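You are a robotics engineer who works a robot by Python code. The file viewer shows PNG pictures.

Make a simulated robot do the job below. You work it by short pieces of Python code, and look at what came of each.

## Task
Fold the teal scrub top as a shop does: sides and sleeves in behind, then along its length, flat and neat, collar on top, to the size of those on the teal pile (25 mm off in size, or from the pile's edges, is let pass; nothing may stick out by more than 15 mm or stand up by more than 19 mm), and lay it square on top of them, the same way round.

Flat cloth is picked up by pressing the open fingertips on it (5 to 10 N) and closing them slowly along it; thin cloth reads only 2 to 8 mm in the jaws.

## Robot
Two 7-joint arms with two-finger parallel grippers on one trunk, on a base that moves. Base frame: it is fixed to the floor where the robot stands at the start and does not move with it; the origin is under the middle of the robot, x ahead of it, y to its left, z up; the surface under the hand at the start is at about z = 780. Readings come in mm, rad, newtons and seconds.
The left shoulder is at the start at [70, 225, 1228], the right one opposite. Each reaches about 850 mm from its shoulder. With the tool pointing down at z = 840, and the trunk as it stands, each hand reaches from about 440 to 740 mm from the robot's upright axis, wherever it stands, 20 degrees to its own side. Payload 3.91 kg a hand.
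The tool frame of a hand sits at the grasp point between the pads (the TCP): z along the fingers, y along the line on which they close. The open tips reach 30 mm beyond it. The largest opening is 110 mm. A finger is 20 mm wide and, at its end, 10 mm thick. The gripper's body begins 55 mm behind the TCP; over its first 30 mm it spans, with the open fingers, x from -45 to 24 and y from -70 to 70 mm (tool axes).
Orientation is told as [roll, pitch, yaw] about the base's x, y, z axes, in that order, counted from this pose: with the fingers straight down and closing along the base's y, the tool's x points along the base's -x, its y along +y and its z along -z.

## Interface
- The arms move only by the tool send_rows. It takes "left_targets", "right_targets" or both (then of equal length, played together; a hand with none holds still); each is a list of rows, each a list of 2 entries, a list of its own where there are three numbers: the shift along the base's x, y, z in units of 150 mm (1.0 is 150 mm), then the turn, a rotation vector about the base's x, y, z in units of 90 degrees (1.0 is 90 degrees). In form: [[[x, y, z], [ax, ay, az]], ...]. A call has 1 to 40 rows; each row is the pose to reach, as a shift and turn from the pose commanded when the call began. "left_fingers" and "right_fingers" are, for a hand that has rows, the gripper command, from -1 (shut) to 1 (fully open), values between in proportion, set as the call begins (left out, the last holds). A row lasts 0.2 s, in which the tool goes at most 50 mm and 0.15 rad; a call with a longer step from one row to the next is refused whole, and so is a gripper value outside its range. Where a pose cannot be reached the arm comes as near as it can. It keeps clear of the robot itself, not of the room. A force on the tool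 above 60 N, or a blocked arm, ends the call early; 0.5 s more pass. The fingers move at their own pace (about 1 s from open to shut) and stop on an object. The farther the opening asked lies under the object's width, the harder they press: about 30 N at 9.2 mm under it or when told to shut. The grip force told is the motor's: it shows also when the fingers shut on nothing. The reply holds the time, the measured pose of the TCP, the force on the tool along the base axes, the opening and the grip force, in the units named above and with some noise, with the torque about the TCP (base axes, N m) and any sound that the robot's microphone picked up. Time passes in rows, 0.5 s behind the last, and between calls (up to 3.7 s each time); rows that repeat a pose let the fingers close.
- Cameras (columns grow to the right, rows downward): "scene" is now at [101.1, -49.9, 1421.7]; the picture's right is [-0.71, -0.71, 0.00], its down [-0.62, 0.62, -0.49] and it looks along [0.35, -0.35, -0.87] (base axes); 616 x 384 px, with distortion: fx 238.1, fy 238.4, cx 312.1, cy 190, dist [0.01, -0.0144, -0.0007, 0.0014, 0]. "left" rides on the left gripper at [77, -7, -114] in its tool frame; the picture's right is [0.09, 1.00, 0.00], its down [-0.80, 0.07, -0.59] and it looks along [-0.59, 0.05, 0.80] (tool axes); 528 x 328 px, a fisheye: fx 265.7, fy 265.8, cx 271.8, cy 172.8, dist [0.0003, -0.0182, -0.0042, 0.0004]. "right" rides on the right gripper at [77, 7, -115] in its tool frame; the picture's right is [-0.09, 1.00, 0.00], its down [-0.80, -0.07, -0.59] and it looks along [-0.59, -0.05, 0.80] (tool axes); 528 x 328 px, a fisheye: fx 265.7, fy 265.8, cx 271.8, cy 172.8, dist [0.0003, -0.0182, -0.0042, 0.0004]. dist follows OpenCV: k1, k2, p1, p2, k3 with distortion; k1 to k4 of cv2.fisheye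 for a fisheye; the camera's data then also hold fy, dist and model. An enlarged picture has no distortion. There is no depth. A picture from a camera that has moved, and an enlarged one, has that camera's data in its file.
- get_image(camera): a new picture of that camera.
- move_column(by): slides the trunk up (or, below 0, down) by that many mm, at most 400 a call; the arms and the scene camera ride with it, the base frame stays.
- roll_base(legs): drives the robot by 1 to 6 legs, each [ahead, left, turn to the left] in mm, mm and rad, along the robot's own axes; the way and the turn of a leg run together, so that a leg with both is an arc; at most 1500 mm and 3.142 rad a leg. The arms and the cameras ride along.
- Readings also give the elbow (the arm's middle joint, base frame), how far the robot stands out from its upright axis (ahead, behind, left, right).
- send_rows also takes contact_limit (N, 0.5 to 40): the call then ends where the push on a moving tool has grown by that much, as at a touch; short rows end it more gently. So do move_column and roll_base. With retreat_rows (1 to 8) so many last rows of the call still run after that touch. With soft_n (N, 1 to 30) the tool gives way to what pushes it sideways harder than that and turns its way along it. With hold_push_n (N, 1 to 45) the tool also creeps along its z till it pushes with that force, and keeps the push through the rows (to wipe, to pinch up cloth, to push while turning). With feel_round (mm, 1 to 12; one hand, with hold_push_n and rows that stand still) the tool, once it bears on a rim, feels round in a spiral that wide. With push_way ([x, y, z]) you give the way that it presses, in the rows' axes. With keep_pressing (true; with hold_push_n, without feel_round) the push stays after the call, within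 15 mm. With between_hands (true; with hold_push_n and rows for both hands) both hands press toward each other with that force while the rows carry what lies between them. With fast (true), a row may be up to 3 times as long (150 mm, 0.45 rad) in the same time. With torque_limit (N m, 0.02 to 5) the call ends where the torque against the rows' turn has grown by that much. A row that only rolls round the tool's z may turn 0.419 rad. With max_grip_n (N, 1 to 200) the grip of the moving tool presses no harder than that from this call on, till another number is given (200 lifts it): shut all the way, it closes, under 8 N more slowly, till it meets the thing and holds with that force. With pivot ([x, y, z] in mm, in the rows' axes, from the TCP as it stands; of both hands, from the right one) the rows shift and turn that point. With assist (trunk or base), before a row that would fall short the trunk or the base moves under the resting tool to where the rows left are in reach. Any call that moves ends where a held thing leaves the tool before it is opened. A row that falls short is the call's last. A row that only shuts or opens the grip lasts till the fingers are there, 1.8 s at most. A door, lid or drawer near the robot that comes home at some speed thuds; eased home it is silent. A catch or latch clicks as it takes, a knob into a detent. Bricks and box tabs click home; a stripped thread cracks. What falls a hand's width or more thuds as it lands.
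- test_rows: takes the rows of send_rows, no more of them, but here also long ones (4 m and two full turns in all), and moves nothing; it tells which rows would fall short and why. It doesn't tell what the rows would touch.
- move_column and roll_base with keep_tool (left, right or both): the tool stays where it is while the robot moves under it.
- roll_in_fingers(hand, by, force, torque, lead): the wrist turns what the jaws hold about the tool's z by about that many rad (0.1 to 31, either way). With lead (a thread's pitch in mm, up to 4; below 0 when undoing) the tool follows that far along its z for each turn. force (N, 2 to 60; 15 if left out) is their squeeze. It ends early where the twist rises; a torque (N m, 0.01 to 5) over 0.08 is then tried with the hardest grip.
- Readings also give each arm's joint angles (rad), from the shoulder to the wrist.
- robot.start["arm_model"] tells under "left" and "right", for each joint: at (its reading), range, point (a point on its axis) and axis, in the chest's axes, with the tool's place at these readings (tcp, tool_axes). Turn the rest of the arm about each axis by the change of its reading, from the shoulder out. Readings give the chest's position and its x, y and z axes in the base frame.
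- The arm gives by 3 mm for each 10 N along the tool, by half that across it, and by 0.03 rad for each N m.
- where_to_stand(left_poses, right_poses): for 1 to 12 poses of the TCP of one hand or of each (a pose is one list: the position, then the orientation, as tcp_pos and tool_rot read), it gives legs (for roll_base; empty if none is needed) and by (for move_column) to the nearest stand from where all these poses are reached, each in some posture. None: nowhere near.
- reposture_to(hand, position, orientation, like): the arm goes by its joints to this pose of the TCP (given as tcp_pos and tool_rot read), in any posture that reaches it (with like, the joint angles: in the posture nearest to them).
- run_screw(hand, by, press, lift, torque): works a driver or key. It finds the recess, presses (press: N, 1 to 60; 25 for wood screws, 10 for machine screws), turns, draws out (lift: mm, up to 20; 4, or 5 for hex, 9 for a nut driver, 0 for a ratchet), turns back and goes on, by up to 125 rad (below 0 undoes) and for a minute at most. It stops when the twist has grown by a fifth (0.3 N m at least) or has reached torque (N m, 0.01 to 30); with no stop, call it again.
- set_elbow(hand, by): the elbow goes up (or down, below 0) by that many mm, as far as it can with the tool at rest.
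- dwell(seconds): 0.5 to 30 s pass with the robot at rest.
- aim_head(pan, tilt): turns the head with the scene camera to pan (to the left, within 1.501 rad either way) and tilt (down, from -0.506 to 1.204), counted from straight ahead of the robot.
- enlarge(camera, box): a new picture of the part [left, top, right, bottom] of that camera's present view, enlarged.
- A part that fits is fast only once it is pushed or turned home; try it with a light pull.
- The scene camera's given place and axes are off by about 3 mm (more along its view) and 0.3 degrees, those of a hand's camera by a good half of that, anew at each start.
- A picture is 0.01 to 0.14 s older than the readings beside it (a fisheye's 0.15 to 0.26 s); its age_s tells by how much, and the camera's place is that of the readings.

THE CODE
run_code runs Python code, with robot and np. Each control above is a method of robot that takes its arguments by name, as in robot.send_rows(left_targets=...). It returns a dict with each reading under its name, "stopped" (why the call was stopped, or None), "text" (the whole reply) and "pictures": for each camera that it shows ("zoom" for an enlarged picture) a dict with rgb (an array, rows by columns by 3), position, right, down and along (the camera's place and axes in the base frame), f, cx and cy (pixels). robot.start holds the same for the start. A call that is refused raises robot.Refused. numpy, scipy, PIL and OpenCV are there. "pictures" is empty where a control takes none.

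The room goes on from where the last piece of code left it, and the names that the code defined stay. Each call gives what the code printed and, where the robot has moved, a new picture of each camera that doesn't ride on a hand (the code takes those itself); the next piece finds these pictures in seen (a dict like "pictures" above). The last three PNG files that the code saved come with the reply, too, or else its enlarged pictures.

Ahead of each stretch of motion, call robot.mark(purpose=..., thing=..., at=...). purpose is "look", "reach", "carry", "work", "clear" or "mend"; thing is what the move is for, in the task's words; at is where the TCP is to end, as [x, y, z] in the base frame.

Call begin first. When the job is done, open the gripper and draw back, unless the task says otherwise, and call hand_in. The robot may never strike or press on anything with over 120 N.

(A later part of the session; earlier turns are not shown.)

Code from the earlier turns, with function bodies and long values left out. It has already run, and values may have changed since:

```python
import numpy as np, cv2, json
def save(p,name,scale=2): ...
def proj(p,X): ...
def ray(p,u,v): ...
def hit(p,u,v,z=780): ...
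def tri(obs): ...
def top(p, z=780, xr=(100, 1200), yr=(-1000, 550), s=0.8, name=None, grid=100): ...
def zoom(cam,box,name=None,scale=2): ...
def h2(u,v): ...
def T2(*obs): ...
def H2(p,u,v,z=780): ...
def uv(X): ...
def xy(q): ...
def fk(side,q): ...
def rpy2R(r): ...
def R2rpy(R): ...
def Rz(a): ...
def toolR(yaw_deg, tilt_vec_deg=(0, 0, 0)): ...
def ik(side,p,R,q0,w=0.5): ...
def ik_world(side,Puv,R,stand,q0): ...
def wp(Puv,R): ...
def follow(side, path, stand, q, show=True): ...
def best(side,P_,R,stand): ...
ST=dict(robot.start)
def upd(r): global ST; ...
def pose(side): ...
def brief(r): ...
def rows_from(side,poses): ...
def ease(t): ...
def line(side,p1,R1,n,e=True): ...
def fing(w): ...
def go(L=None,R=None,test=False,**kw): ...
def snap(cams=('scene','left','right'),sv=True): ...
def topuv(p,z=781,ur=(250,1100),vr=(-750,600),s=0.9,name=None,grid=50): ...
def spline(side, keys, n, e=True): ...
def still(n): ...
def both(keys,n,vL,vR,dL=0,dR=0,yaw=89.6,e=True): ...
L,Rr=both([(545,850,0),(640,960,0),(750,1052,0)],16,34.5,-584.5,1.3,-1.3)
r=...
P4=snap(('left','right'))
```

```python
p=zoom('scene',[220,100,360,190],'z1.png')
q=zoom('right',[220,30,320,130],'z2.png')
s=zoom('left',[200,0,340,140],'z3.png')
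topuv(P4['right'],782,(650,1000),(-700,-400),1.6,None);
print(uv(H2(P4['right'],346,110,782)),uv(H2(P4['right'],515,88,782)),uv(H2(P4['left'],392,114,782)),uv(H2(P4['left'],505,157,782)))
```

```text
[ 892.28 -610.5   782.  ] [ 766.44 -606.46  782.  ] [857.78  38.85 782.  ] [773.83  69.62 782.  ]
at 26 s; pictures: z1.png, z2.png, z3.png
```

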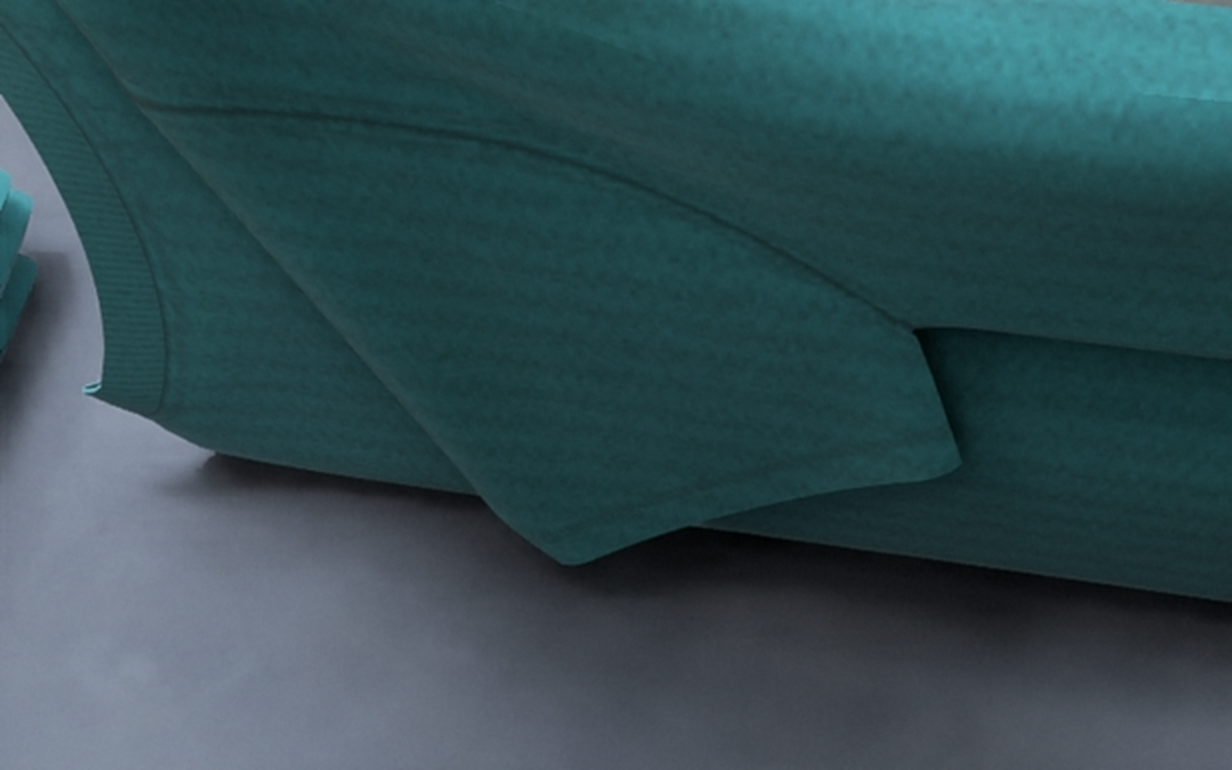

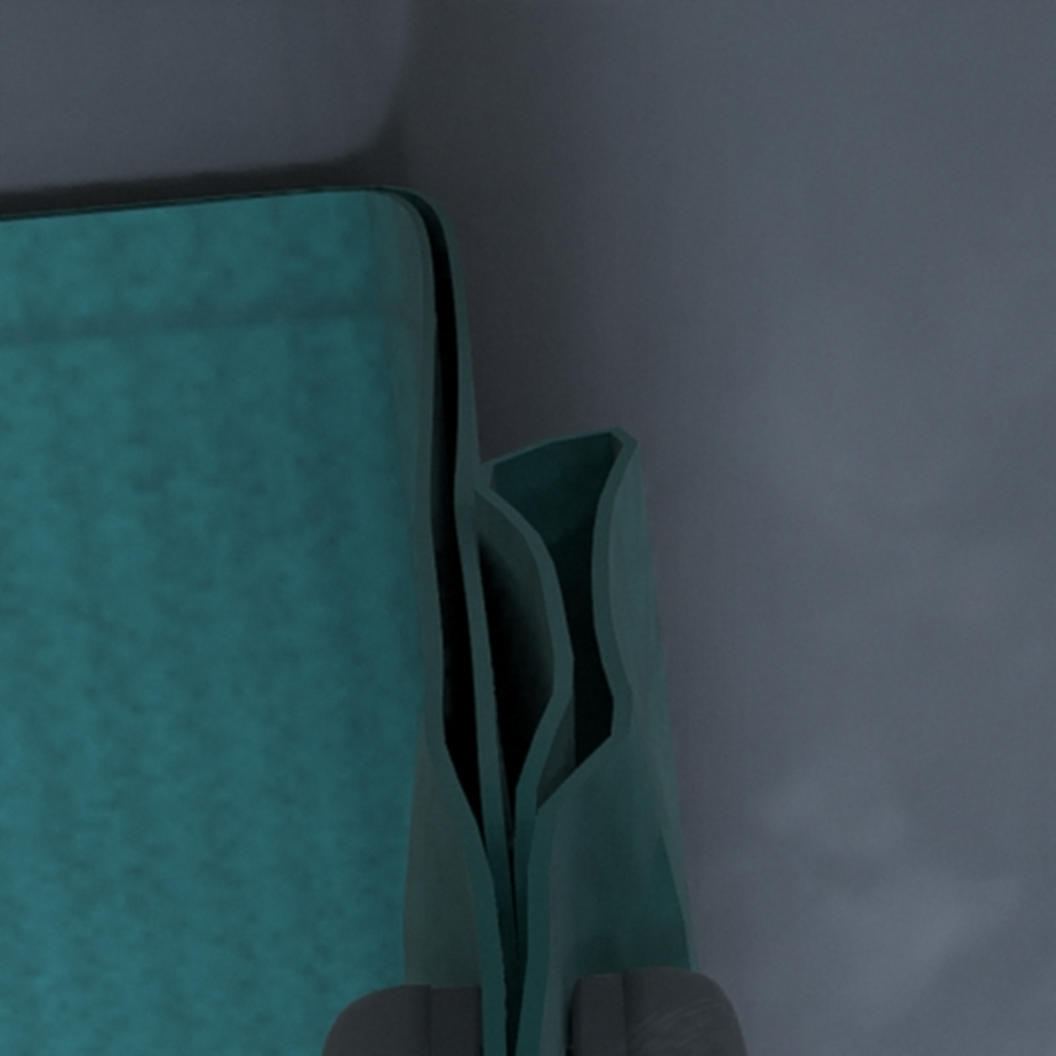

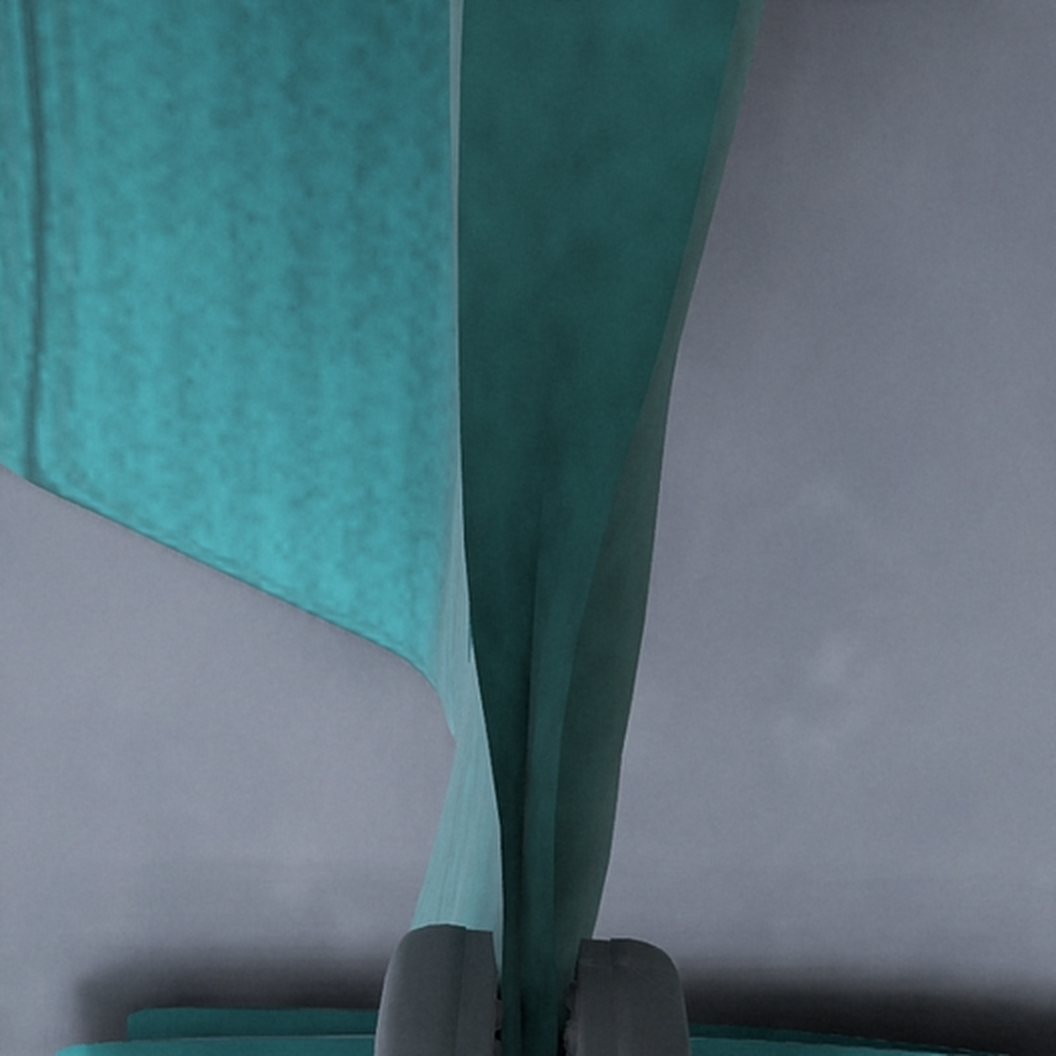

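```python
o,d=ray(p,*h2(570,566)); o=uv(o); d=uv(d)
for z in (780,790,800,810,820,830): print(o+d*(z-o[2])/d[2])
print('foot',uv(H2(p,695,526,785)))
o,d=ray(p,*h2(915,330)); o=uv(o); d=uv(d)
for u in (720,730,740,750): print('pit',o+d*(u-o[0])/d[0])
o,d=ray(p,*h2(150,105)); o=uv(o); d=uv(d)
for u in (720,730,740,750): print('shoulder',o+d*(u-o[0])/d[0])
```

```text
[741.39 -77.94 780.  ]
[733.9  -80.78 790.  ]
[726.41 -83.62 800.  ]
[718.91 -86.47 810.  ]
[711.42 -89.31 820.  ]
[703.93 -92.15 830.  ]
foot [ 762.81 -118.57  785.  ]
pit [ 720.   -196.73  937.69]
pit [ 730.   -195.68  927.55]
pit [ 740.   -194.63  917.41]
pit [ 750.   -193.59  907.27]
shoulder [720.    10.9  984.06]
shoulder [730.    17.1  975.07]
shoulder [740.    23.3  966.07]
shoulder [750.    29.5  957.08]
at 26 s; pictures: none, as the robot has not moved
```

```python
for t in (-10,-18,-25):
    L,Rr=both([(718,1048,0),(620,948,t*.3),(530,850,t*.8),(503,822,t)],22,34.5,-584.5,1.0,-1.0)
    print(t); r=go(L,Rr,test=True)
```

```text
-10
every row is in reach
-18
every row is in reach
-25
right hand would fall short: row 16, 18, 19, 20, 21, 22 (row 16: joint 4 at its end (1 is at the shoulder); short by 6.0 mm and 0.017 rad; the last pose is in reach with the trunk moved by 50.0 mm; with assist the robot looks for a place from which the rows are in reach)
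at 26 s; pictures: scene
```

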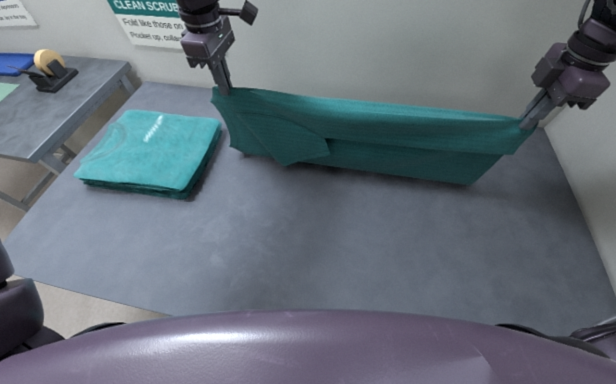

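```python
robot.mark(purpose='work',thing='teal scrub top: fold the near side and sleeve in behind',at=[float(x) for x in xy([503,34,822])])
L,Rr=both([(718,1048,0),(650,980,-4)],9,34.5,-584.5,1.0,-1.0)
r=go(L,Rr)
P4=snap(('left','right'))
p=zoom('scene',[170,70,420,230],'z1.png');
```

```text
t 28.2 stopped None
  left uvz [650.1  35.3 980. ] rpy [-3.8 -0.1 89.4] F [-0.5 -1.6  0.4] w 6.2 gf 8.4 q [ 2.33  0.65 -2.29  1.81 -1.18  0.46 -2.27] el [ 378.  174. 1311.]
  right uvz [ 648.3 -584.2  980. ] rpy [-3.8  0.1 89.7] F [0.7 2.4 0.6] w 4.2 gf 30.3 q [-0.04  2.16  0.    2.09 -1.16  0.43  0.83] el [ 372. -709. 1317.]
  chest [ 196.6 -259.9 1150.2] base [137.6, -295.4, -0.036] out [560.0, 260.0, 470.0, 550.0]
at 29 s; pictures: scene, left.png, right.png, z1.png
```

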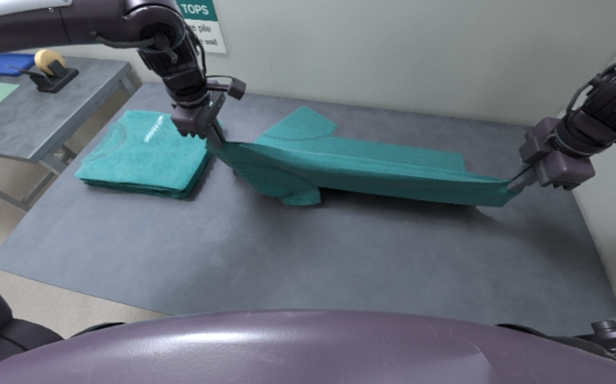

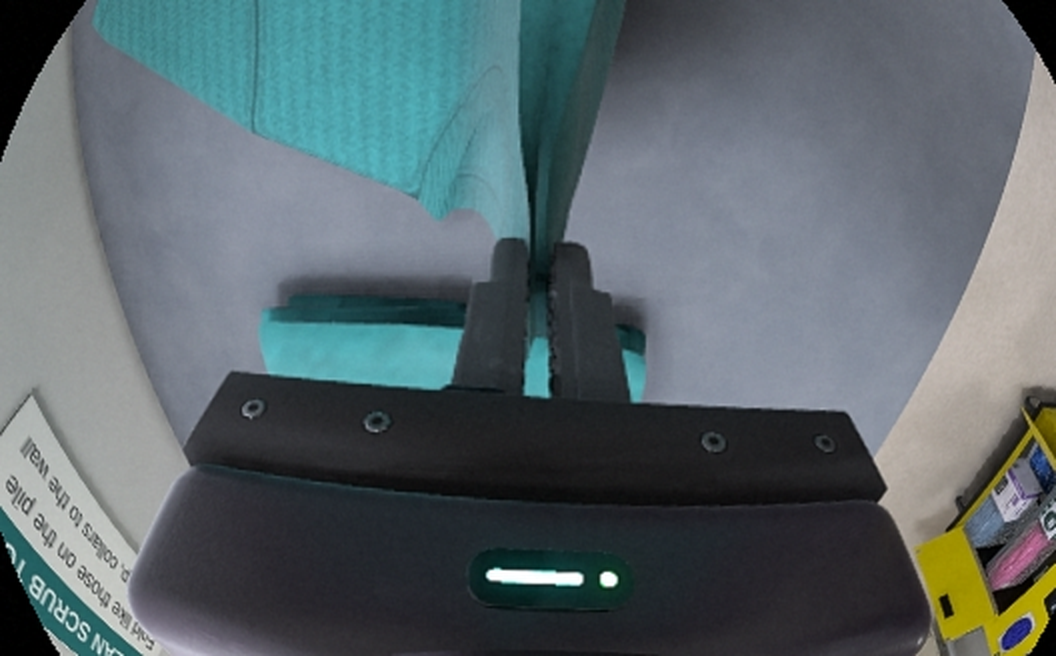

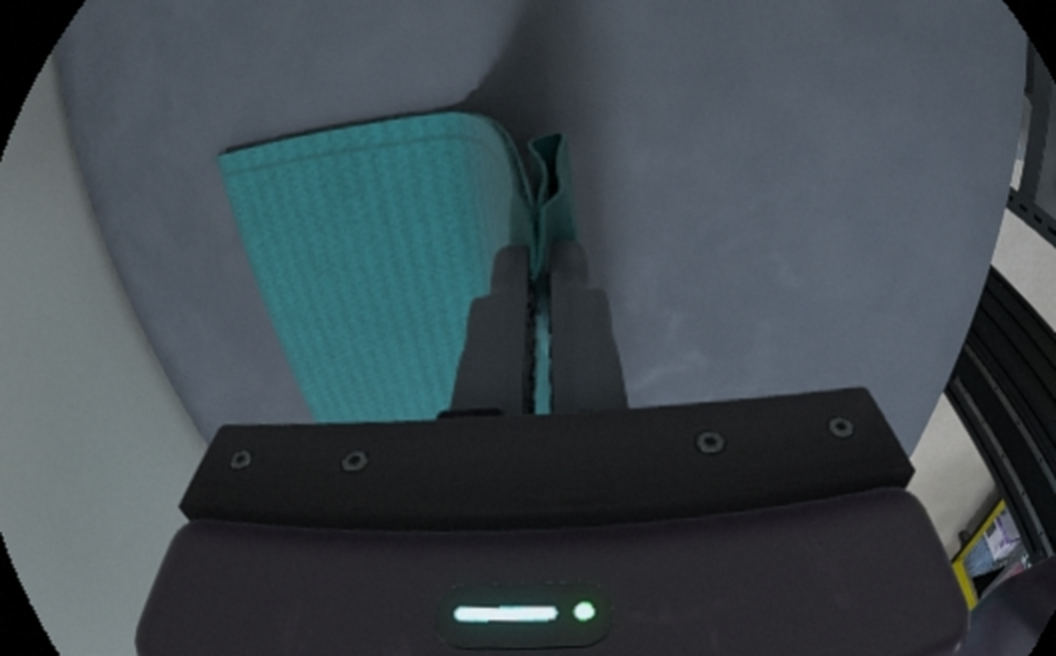

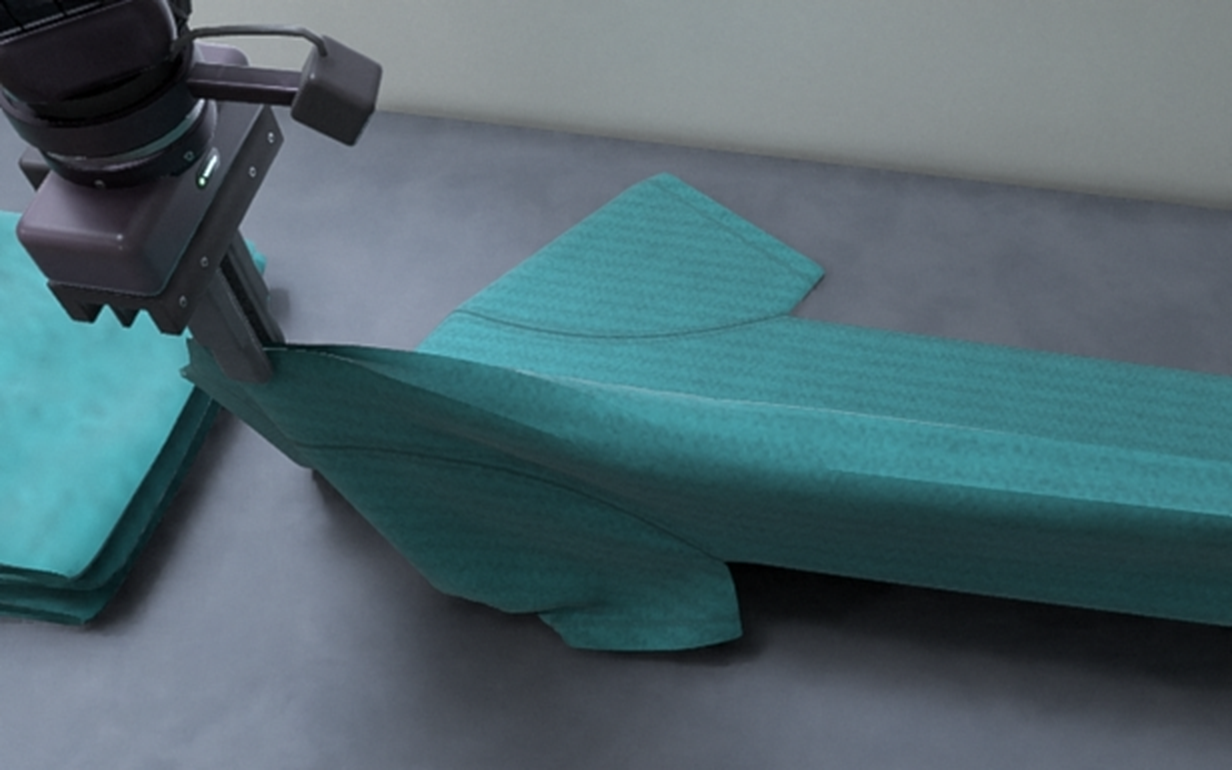

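```python
p=zoom('scene',[255,165,345,221],'z1.png');
q=zoom('left',[230,0,350,100],'z2.png');
print(uv(H2(p,600,560,785)))
```

```text
[ 613.25 -148.55  785.  ]
at 29 s; pictures: z1.png, z2.png
```

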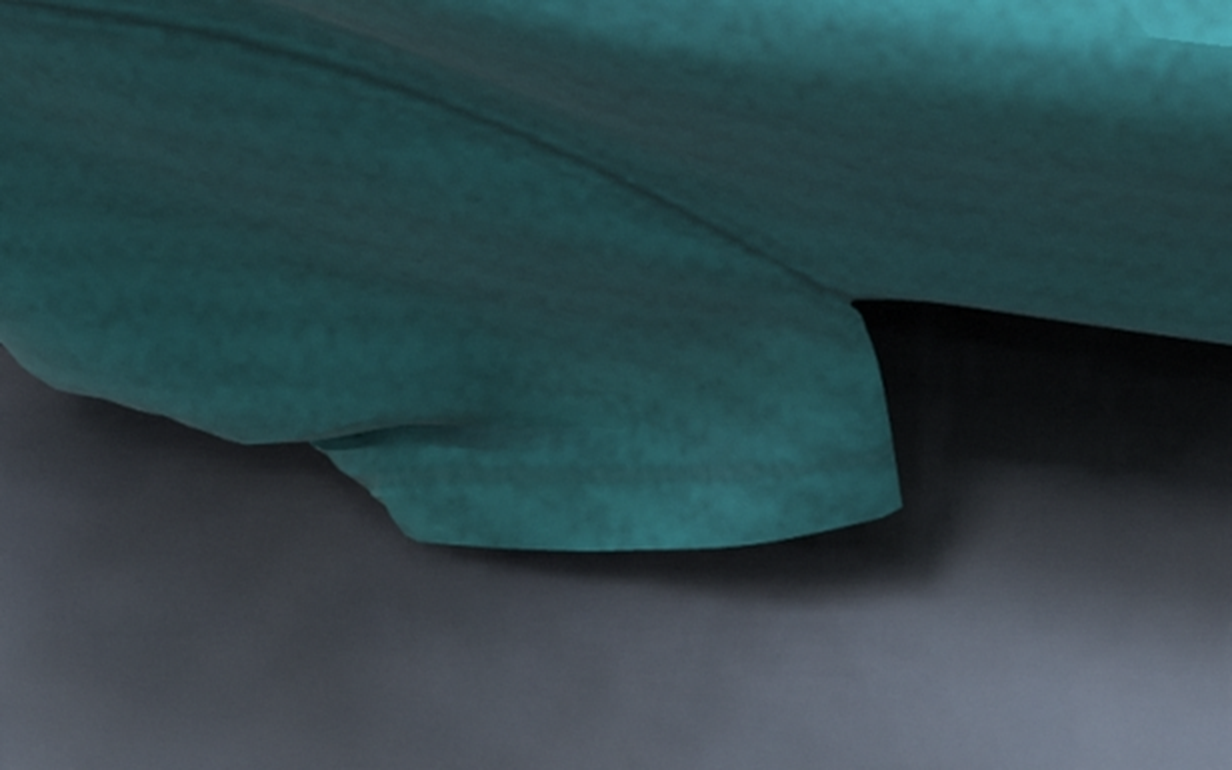

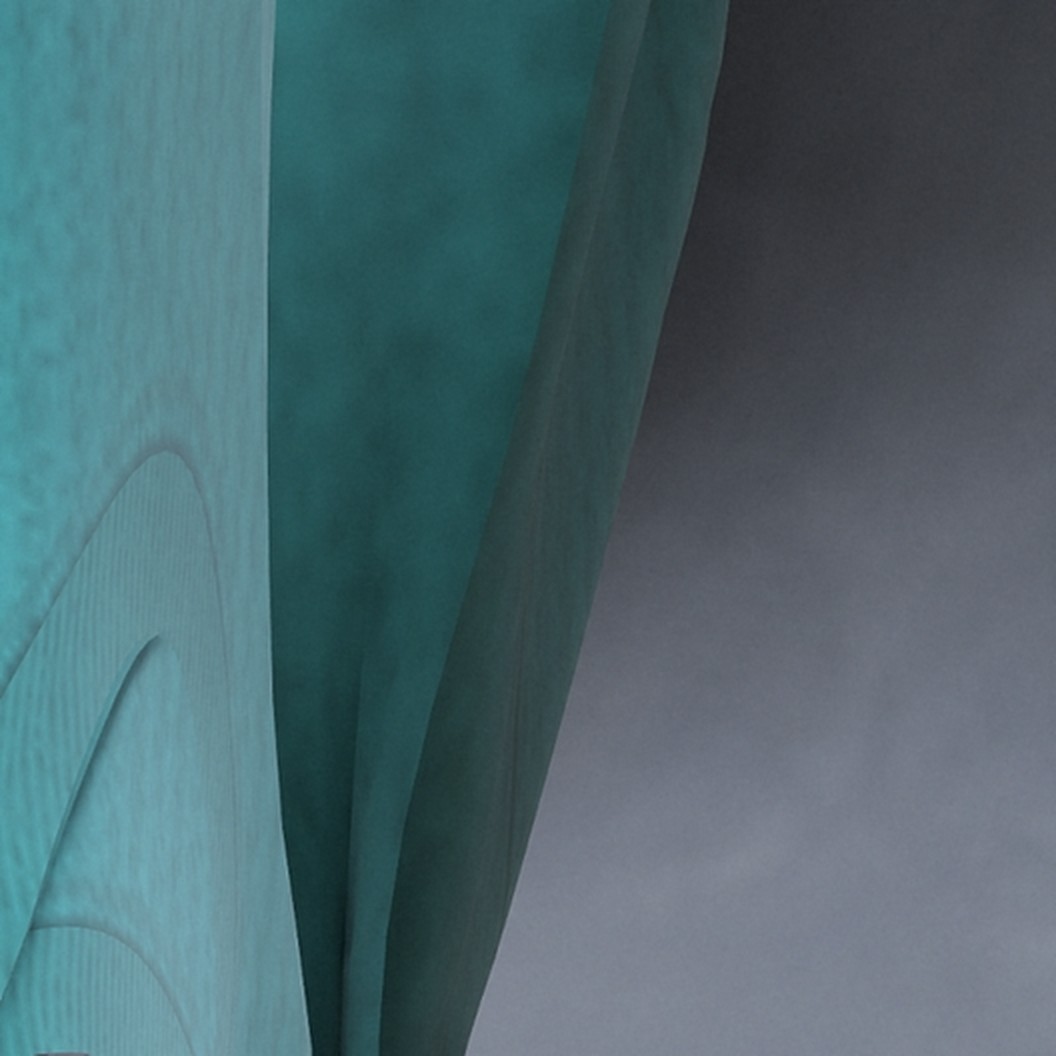

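```python
robot.mark(purpose='mend',thing='teal scrub top: free the buckled sleeve cuff',at=[float(x) for x in xy([760,34,1042])])
L,Rr=both([(700,1040,-6),(740,1056,-8),(762,1042,-10)],11,34.5,-584.5,1.0,-1.0)
r=go(L,Rr,test=True)
if 'every row' in r['text']: r=go(L,Rr)
p=zoom('scene',[220,100,360,190],'z1.png')
q=zoom('right',[200,20,330,130],'z2.png')
s=zoom('left',[200,0,340,140],'z3.png')
```

```text
every row is in reach
t 31.3 stopped None
  left uvz [ 763.    33.1 1042.2] rpy [-10.3  -0.2  89.9] F [ 0.9 -0.5 -2.2] w 6.2 gf 8.5 q [ 2.27  0.4  -2.28  1.33 -1.17  0.59 -2.43] el [ 425.  115. 1322.]
  right uvz [ 761.2 -585.6 1041.4] rpy [-10.1  -0.2  89.6] F [ 1.4  2.7 -0.4] w 4.2 gf 30.7 q [-0.32  2.35  0.22  1.7  -1.07  0.58  0.76] el [ 424. -661. 1347.]
  chest [ 197.7 -260.2 1150.2] base [137.6, -295.4, -0.036] out [660.0, 260.0, 410.0, 520.0]
at 33 s; pictures: scene, z1.png, z2.png, z3.png
```

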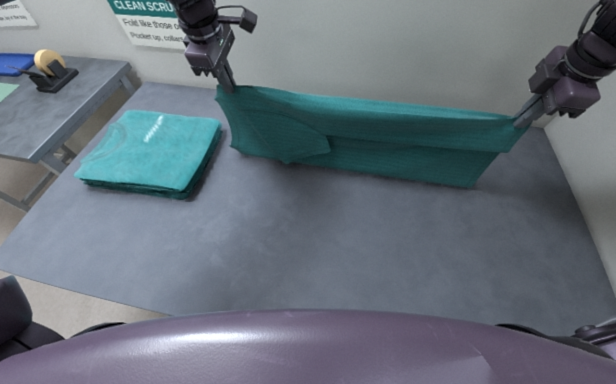

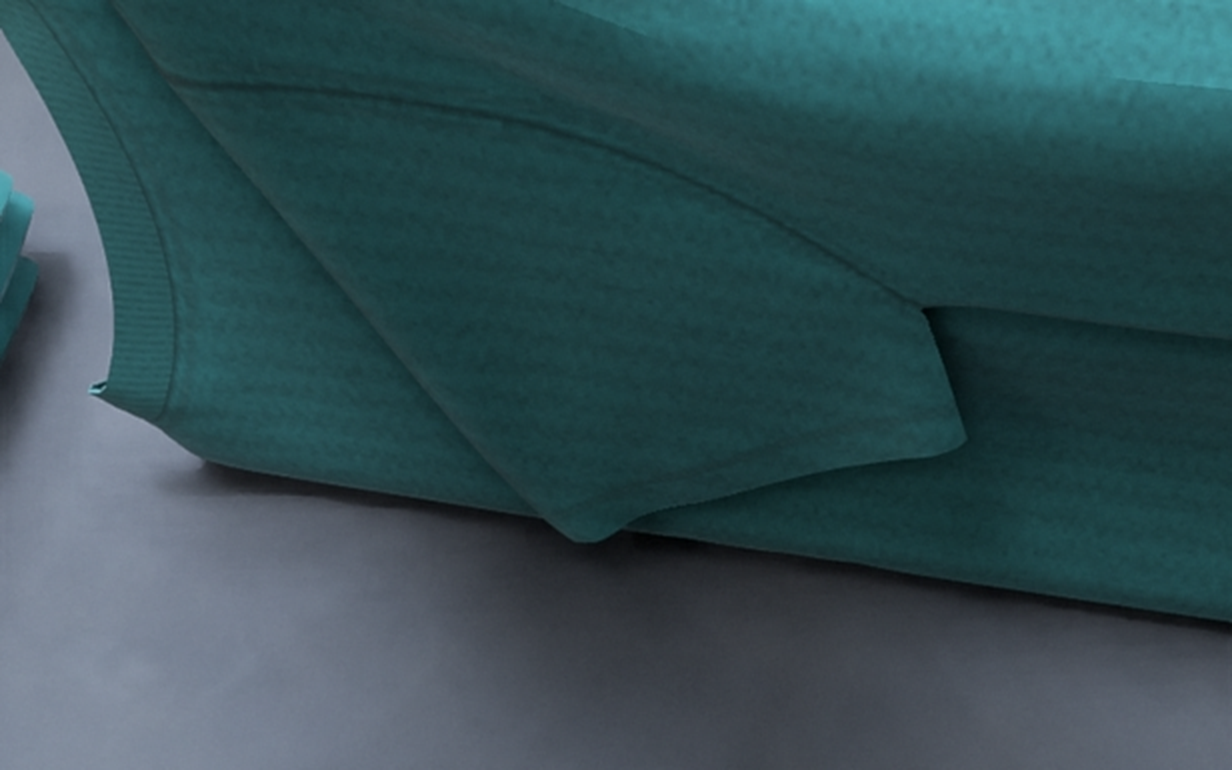

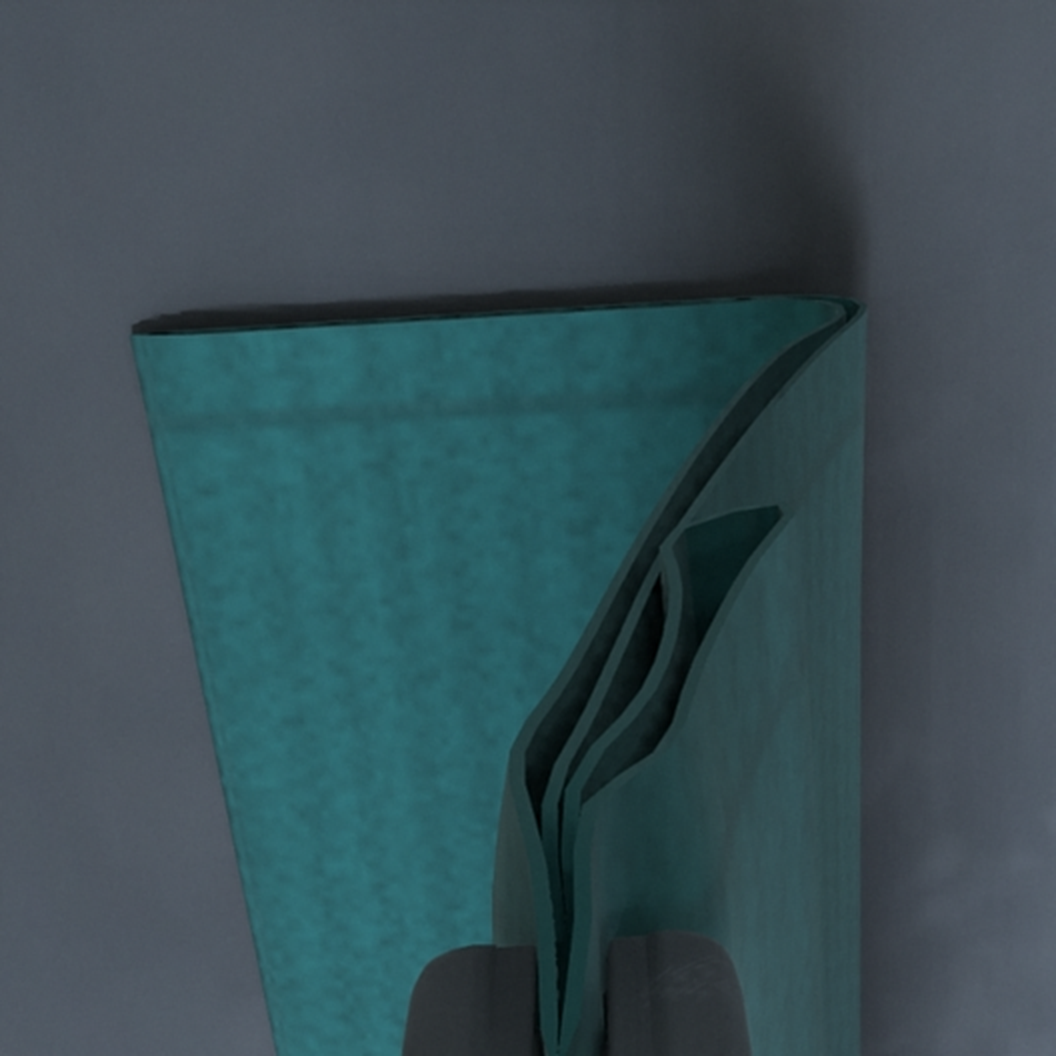

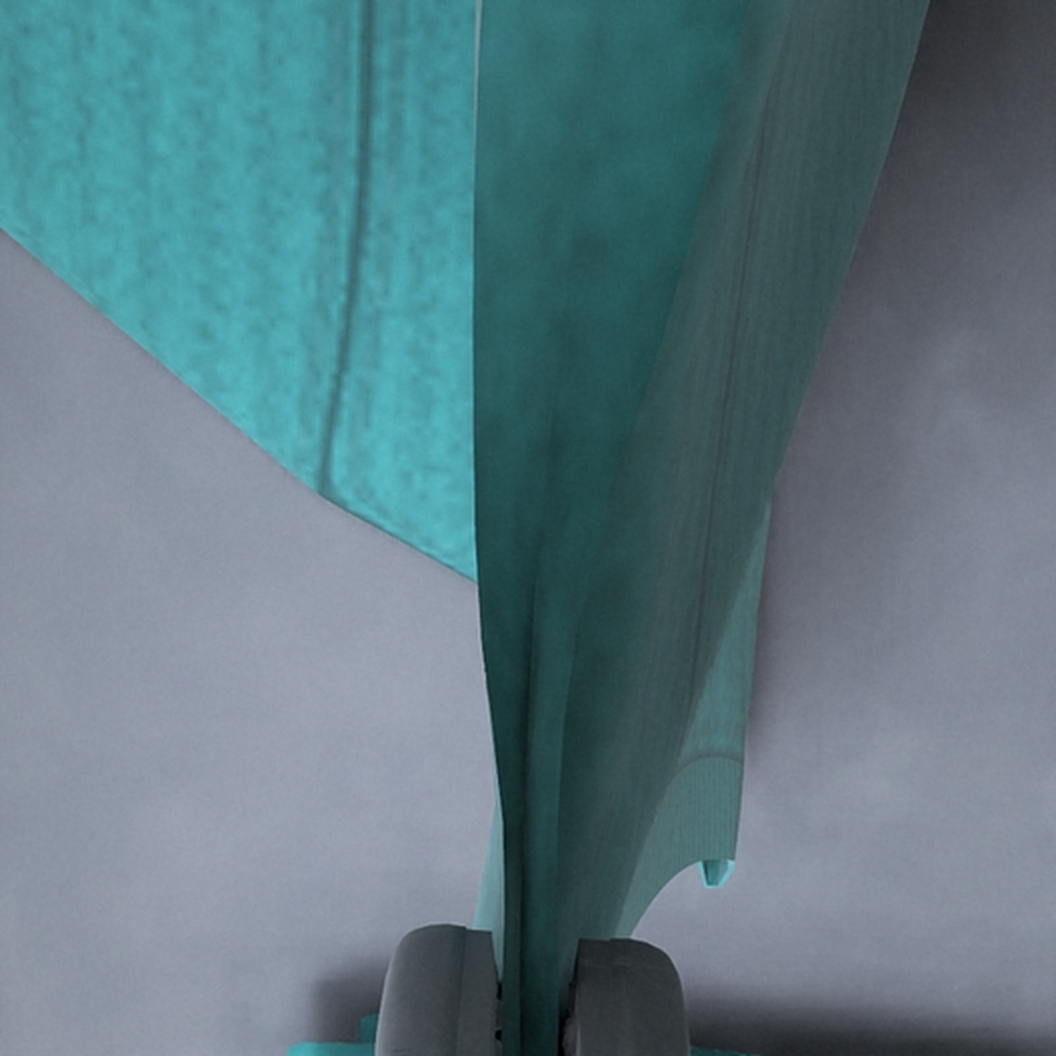

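```python
robot.mark(purpose='work',thing='teal scrub top: fold the near side and sleeve in behind',at=[float(x) for x in xy([486,34,822])])
L,Rr=both([(750,1022,-10),(715,1008,-10),(660,968,-10),(590,908,-11),(525,850,-13),(486,822,-14)],24,34.5,-584.5,1.0,-1.0)
r=go(L,Rr,test=True)
L,Rr=both([(750,1022,-10),(715,1008,-10),(650,960,-10)],10,34.5,-584.5,1.0,-1.0)
r=go(L,Rr)
p=zoom('scene',[200,120,380,235],'z1.png');
```

```text
right hand would fall short: row 21, 22, 23, 24 (row 21: joint 4, 5 at its end (1 is at the shoulder); short by 10.0 mm and 0.0 rad; the last pose is in reach with the trunk moved by 50.0 mm; with assist the robot looks for a place from which the rows are in reach)
t 35.6 stopped None
  left uvz [651.7  35.4 959.9] rpy [-10.2  -0.2  89.4] F [-0.8 -0.7 -2. ] w 6.2 gf 8.4 q [ 2.26  0.75 -2.23  1.9  -1.15  0.27 -2.24] el [ 370.  197. 1286.]
  right uvz [ 649.3 -583.8  960.9] rpy [-10.1  -0.2  89.6] F [1.5 2.7 1.4] w 4.2 gf 29.9 q [ 0.08  2.07 -0.11  2.17 -1.12  0.26  0.84] el [ 358. -727. 1293.]
  chest [ 196.6 -260.  1149.9] base [137.6, -295.4, -0.036] out [550.0, 260.0, 500.0, 570.0]
at 36 s; pictures: scene, z1.png
```

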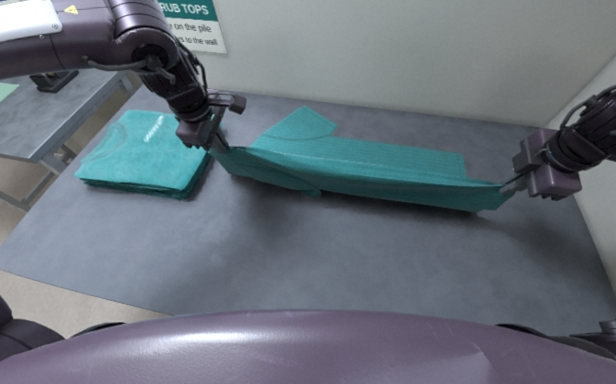

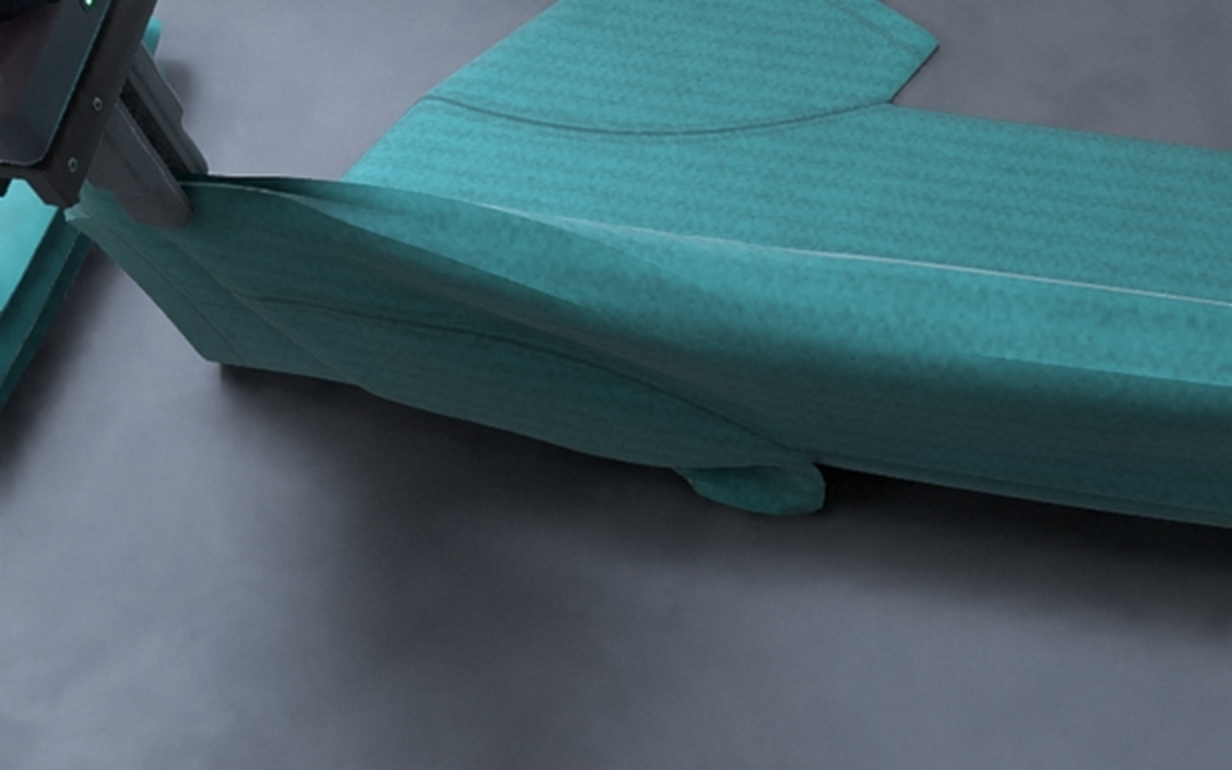

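```python
p=zoom('scene',[285,175,345,213],'z1.png');
for ue,t in ((480,-5),(465,0),(450,0),(440,5)):
    L,Rr=both([(600,935,-8),(540,890,-4+t/2),(ue+15,840,t),(ue,822,t)],16,34.5,-584.5,1.0,-1.0)
    print(ue,t); r=go(L,Rr,test=True)
for z in (782,790,800,810): print(uv(H2(p,650,400,z)))
```

```text
480 -5
every row is in reach
465 0
every row is in reach
450 0
right hand would fall short: row 13, 14, 15, 16 (row 13: joint 4, 5 at its end (1 is at the shoulder); short by 9.0 mm and 0.0 rad; the last pose is in reach with the trunk moved by 50.0 mm; with assist the robot looks for a place from which the rows are in reach)
440 5
every row is in reach
[ 657.5  -189.88  782.  ]
[ 652.65 -190.58  790.  ]
[ 646.6  -191.44  800.  ]
[ 640.54 -192.31  810.  ]
at 36 s; pictures: scene, z1.png
```

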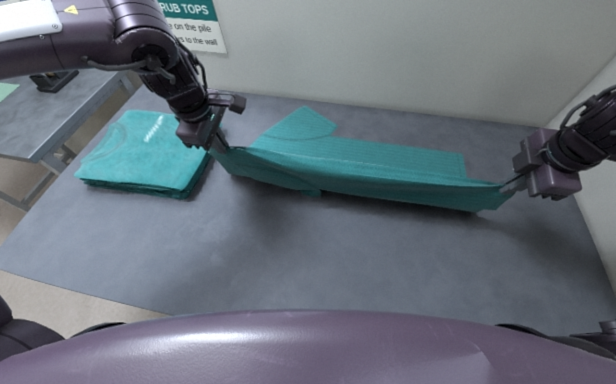

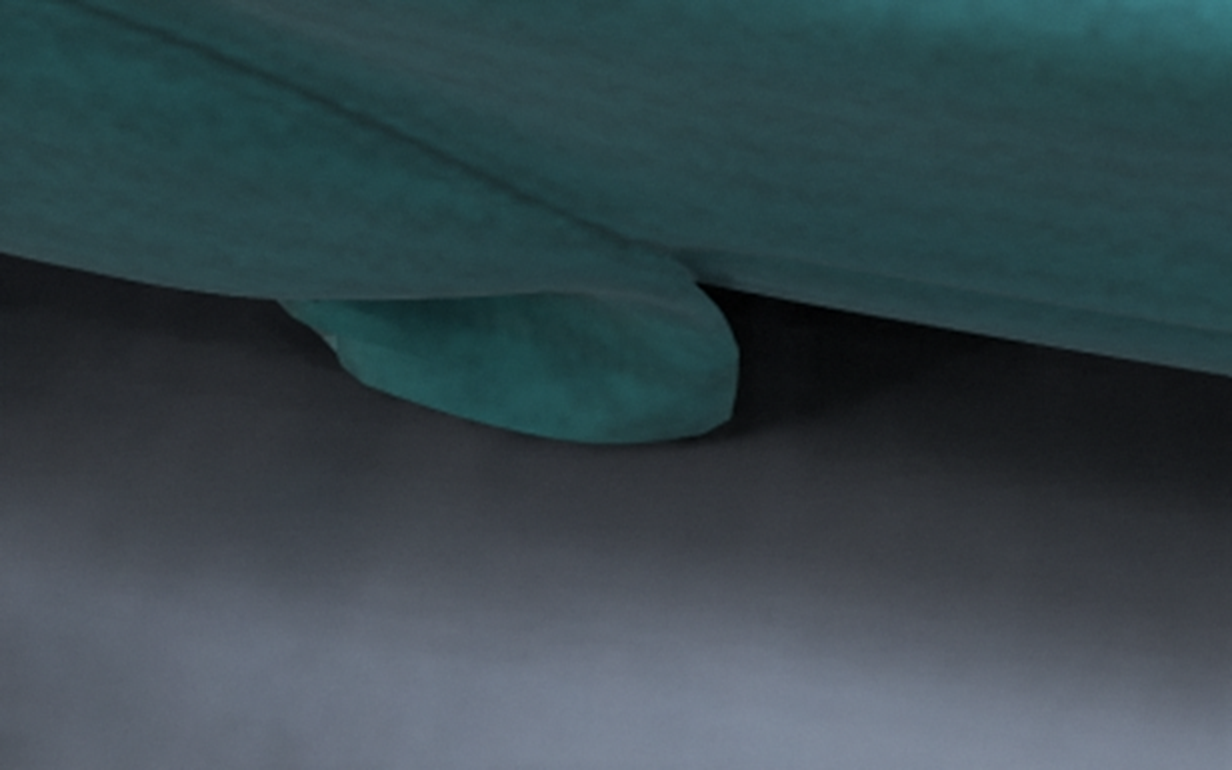

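```python
seedsL=[np.array(ST['left_joint angles']),np.array([2.5,0.9,-2.2,2.3,-1.17,0.67,-2.0])]
seedsR=[np.array(ST['right_joint angles']),np.array([0.6,2.1,-0.4,2.3,-1.1,0.6,0.8])]
for cz in (1150,1190,1228):
  for side,v in (('left',34),('right',-584)):
    keys=[([720,v,812],0),([455,v,1045],0),([455,v,1045],10),([455,v,1045],20),([440,v,1030],10),([440,v,1030],20),([440,v,1030],30),([690,v,822],10),([690,v,822],20)]
    print(cz,side,[round(best(side,k,toolR(90,(0,t,0)),(196,-260,10.2,cz))[0]) for k,t in keys])
```

```text
1150 left [0, 0, 0, 0, 0, 0, 0, 0, 0]
1150 right [0, 28, 9, 0, 22, 4, 0, 0, 0]
1190 left [0, 2, 0, 0, 0, 0, 0, 0, 0]
1190 right [0, 36, 17, 0, 28, 9, 0, 0, 0]
1228 left [0, 5, 0, 0, 0, 0, 0, 0, 0]
1228 right [0, 39, 19, 0, 28, 8, 0, 0, 0]
at 36 s; pictures: none, as the robot has not moved
```

```python
robot.mark(purpose='work',thing='teal scrub top: fold the near side and sleeve in behind',at=[float(x) for x in xy([478,34,822])])
L,Rr=both([(600,943,-8),(540,892,-6),(495,842,-5),(478,822,-5)],15,34.5,-584.5,1.0,-1.0)
r=go(L,Rr,test=True)
if 'every row' in r['text']: r=go(L,Rr)
P5=snap(('left','right'))
p=zoom('scene',[180,90,540,320],'z1.png');
```

```text
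every row is in reach
t 39.6 stopped None
  left uvz [478.9  34.7 822.9] rpy [-4.8  0.3 89.8] F [-0.7 -1.8 -1.9] w 6.2 gf 8.3 q [ 1.89  1.15 -2.21  2.35 -1.18 -0.21 -2.2 ] el [ 306.  260. 1183.]
  right uvz [ 476.4 -584.3  822. ] rpy [-4.9  0.1 89.7] F [1.9 0.9 1.9] w 4.2 gf 29.7 q [ 1.41  2.02 -1.78  2.51 -1.22 -0.3   0.62] el [ 242. -764. 1165.]
  chest [ 195.1 -259.9 1150.5] base [137.7, -295.4, -0.035] out [390.0, 260.0, 560.0, 570.0]
at 40 s; pictures: scene, left.png, right.png, z1.png
```

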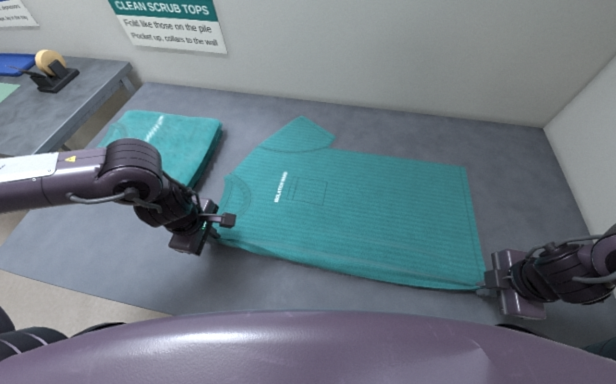

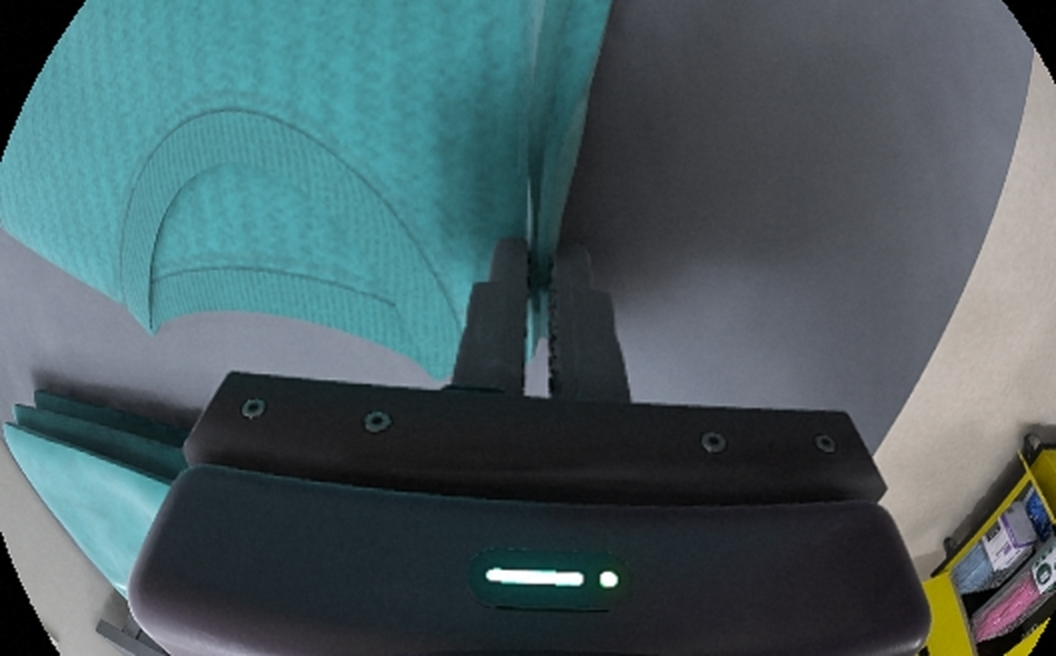

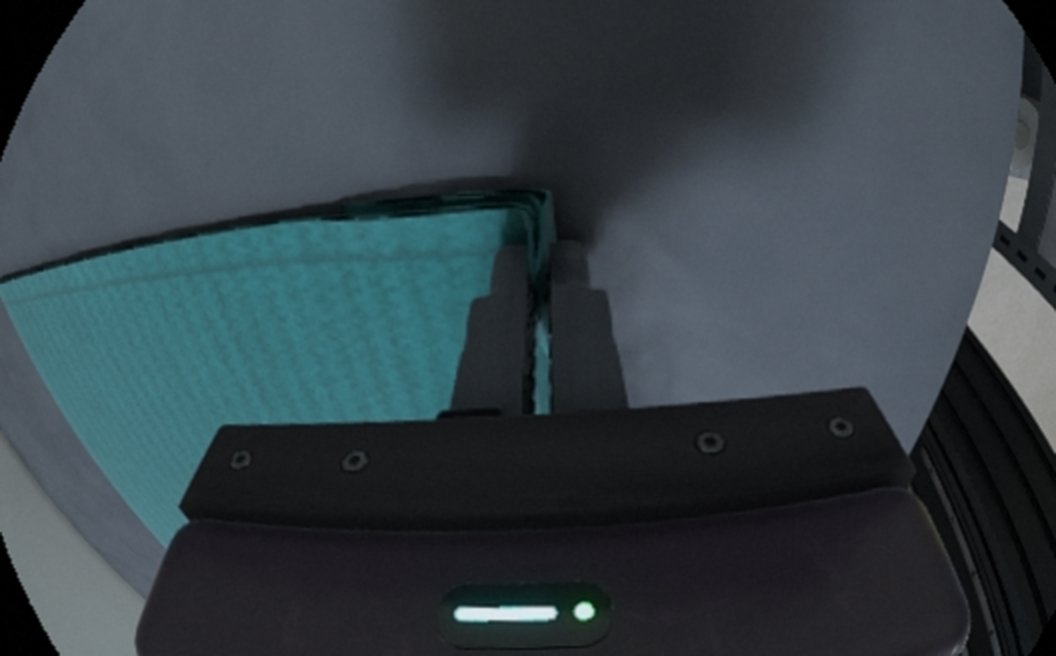

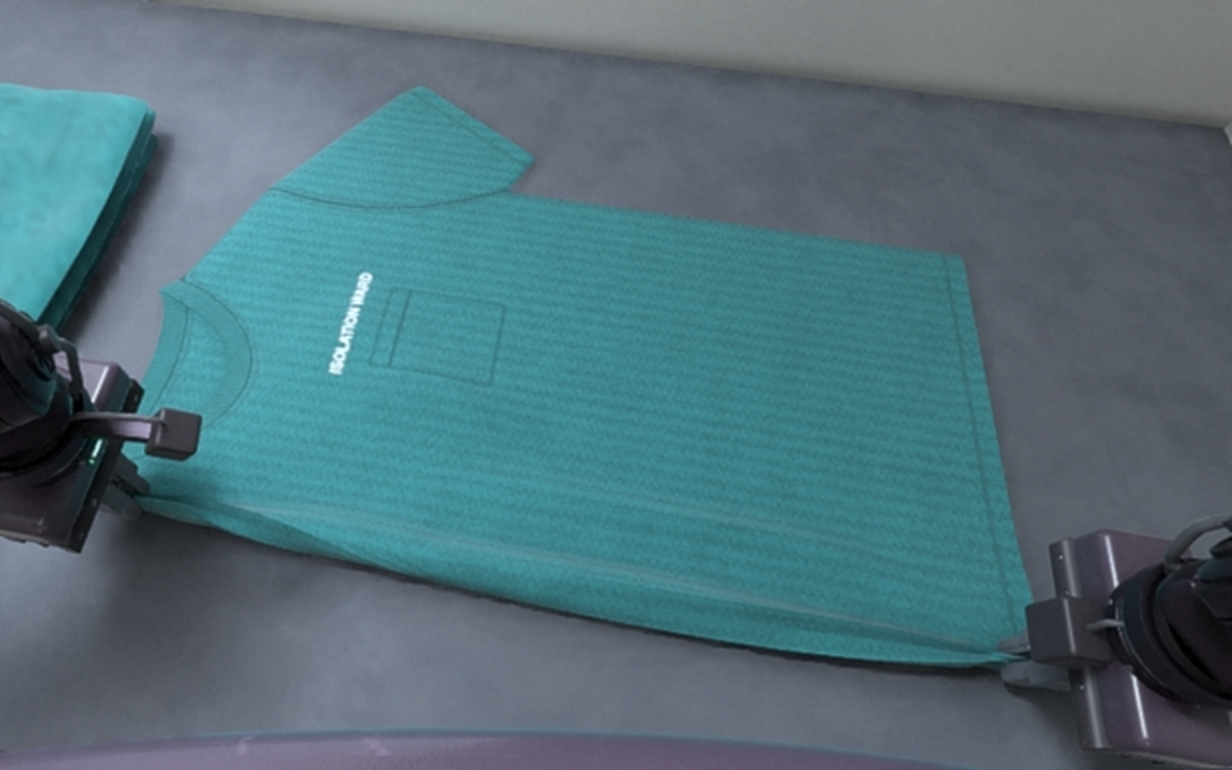

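```python
robot.mark(purpose='clear',thing='teal scrub top, near fold',at=[float(x) for x in xy([560,34,885])])
def seq(side,keys):
    return [(xy(k),R) for k,R in keys]
def rowsk(keys,v,d): return [(xy([u+d,v,z]),toolR(89.6,(0,t,0))) for u,z,t in keys]
keys=[(478,822,-5),(478,822,-5),(476,822,-5),(472,823,-4),(468,826,-2),(466,836,0),(470,856,0),(490,876,0),(525,886,0),(560,888,0),(580,888,0)]
L=rowsk(keys,34.5,1); Rr=rowsk(keys,-584.5,-1)
r=go(L,Rr,test=True)
if 'every row' in r['text']: r=go(L,Rr,left_fingers=fing(60),right_fingers=fing(60))
P5=snap(('left','right'))
p=zoom('scene',[180,90,540,320],'z1.png');
```

```text
right hand would fall short: row 7 (row 7: joint 4, 5 at its end (1 is at the shoulder); short by 17.0 mm and 0.0 rad; another posture of the arm reaches the last pose; with assist the robot looks for a place from which the rows are in reach)
at 40 s; pictures: scene, left.png, right.png, z1.png
```

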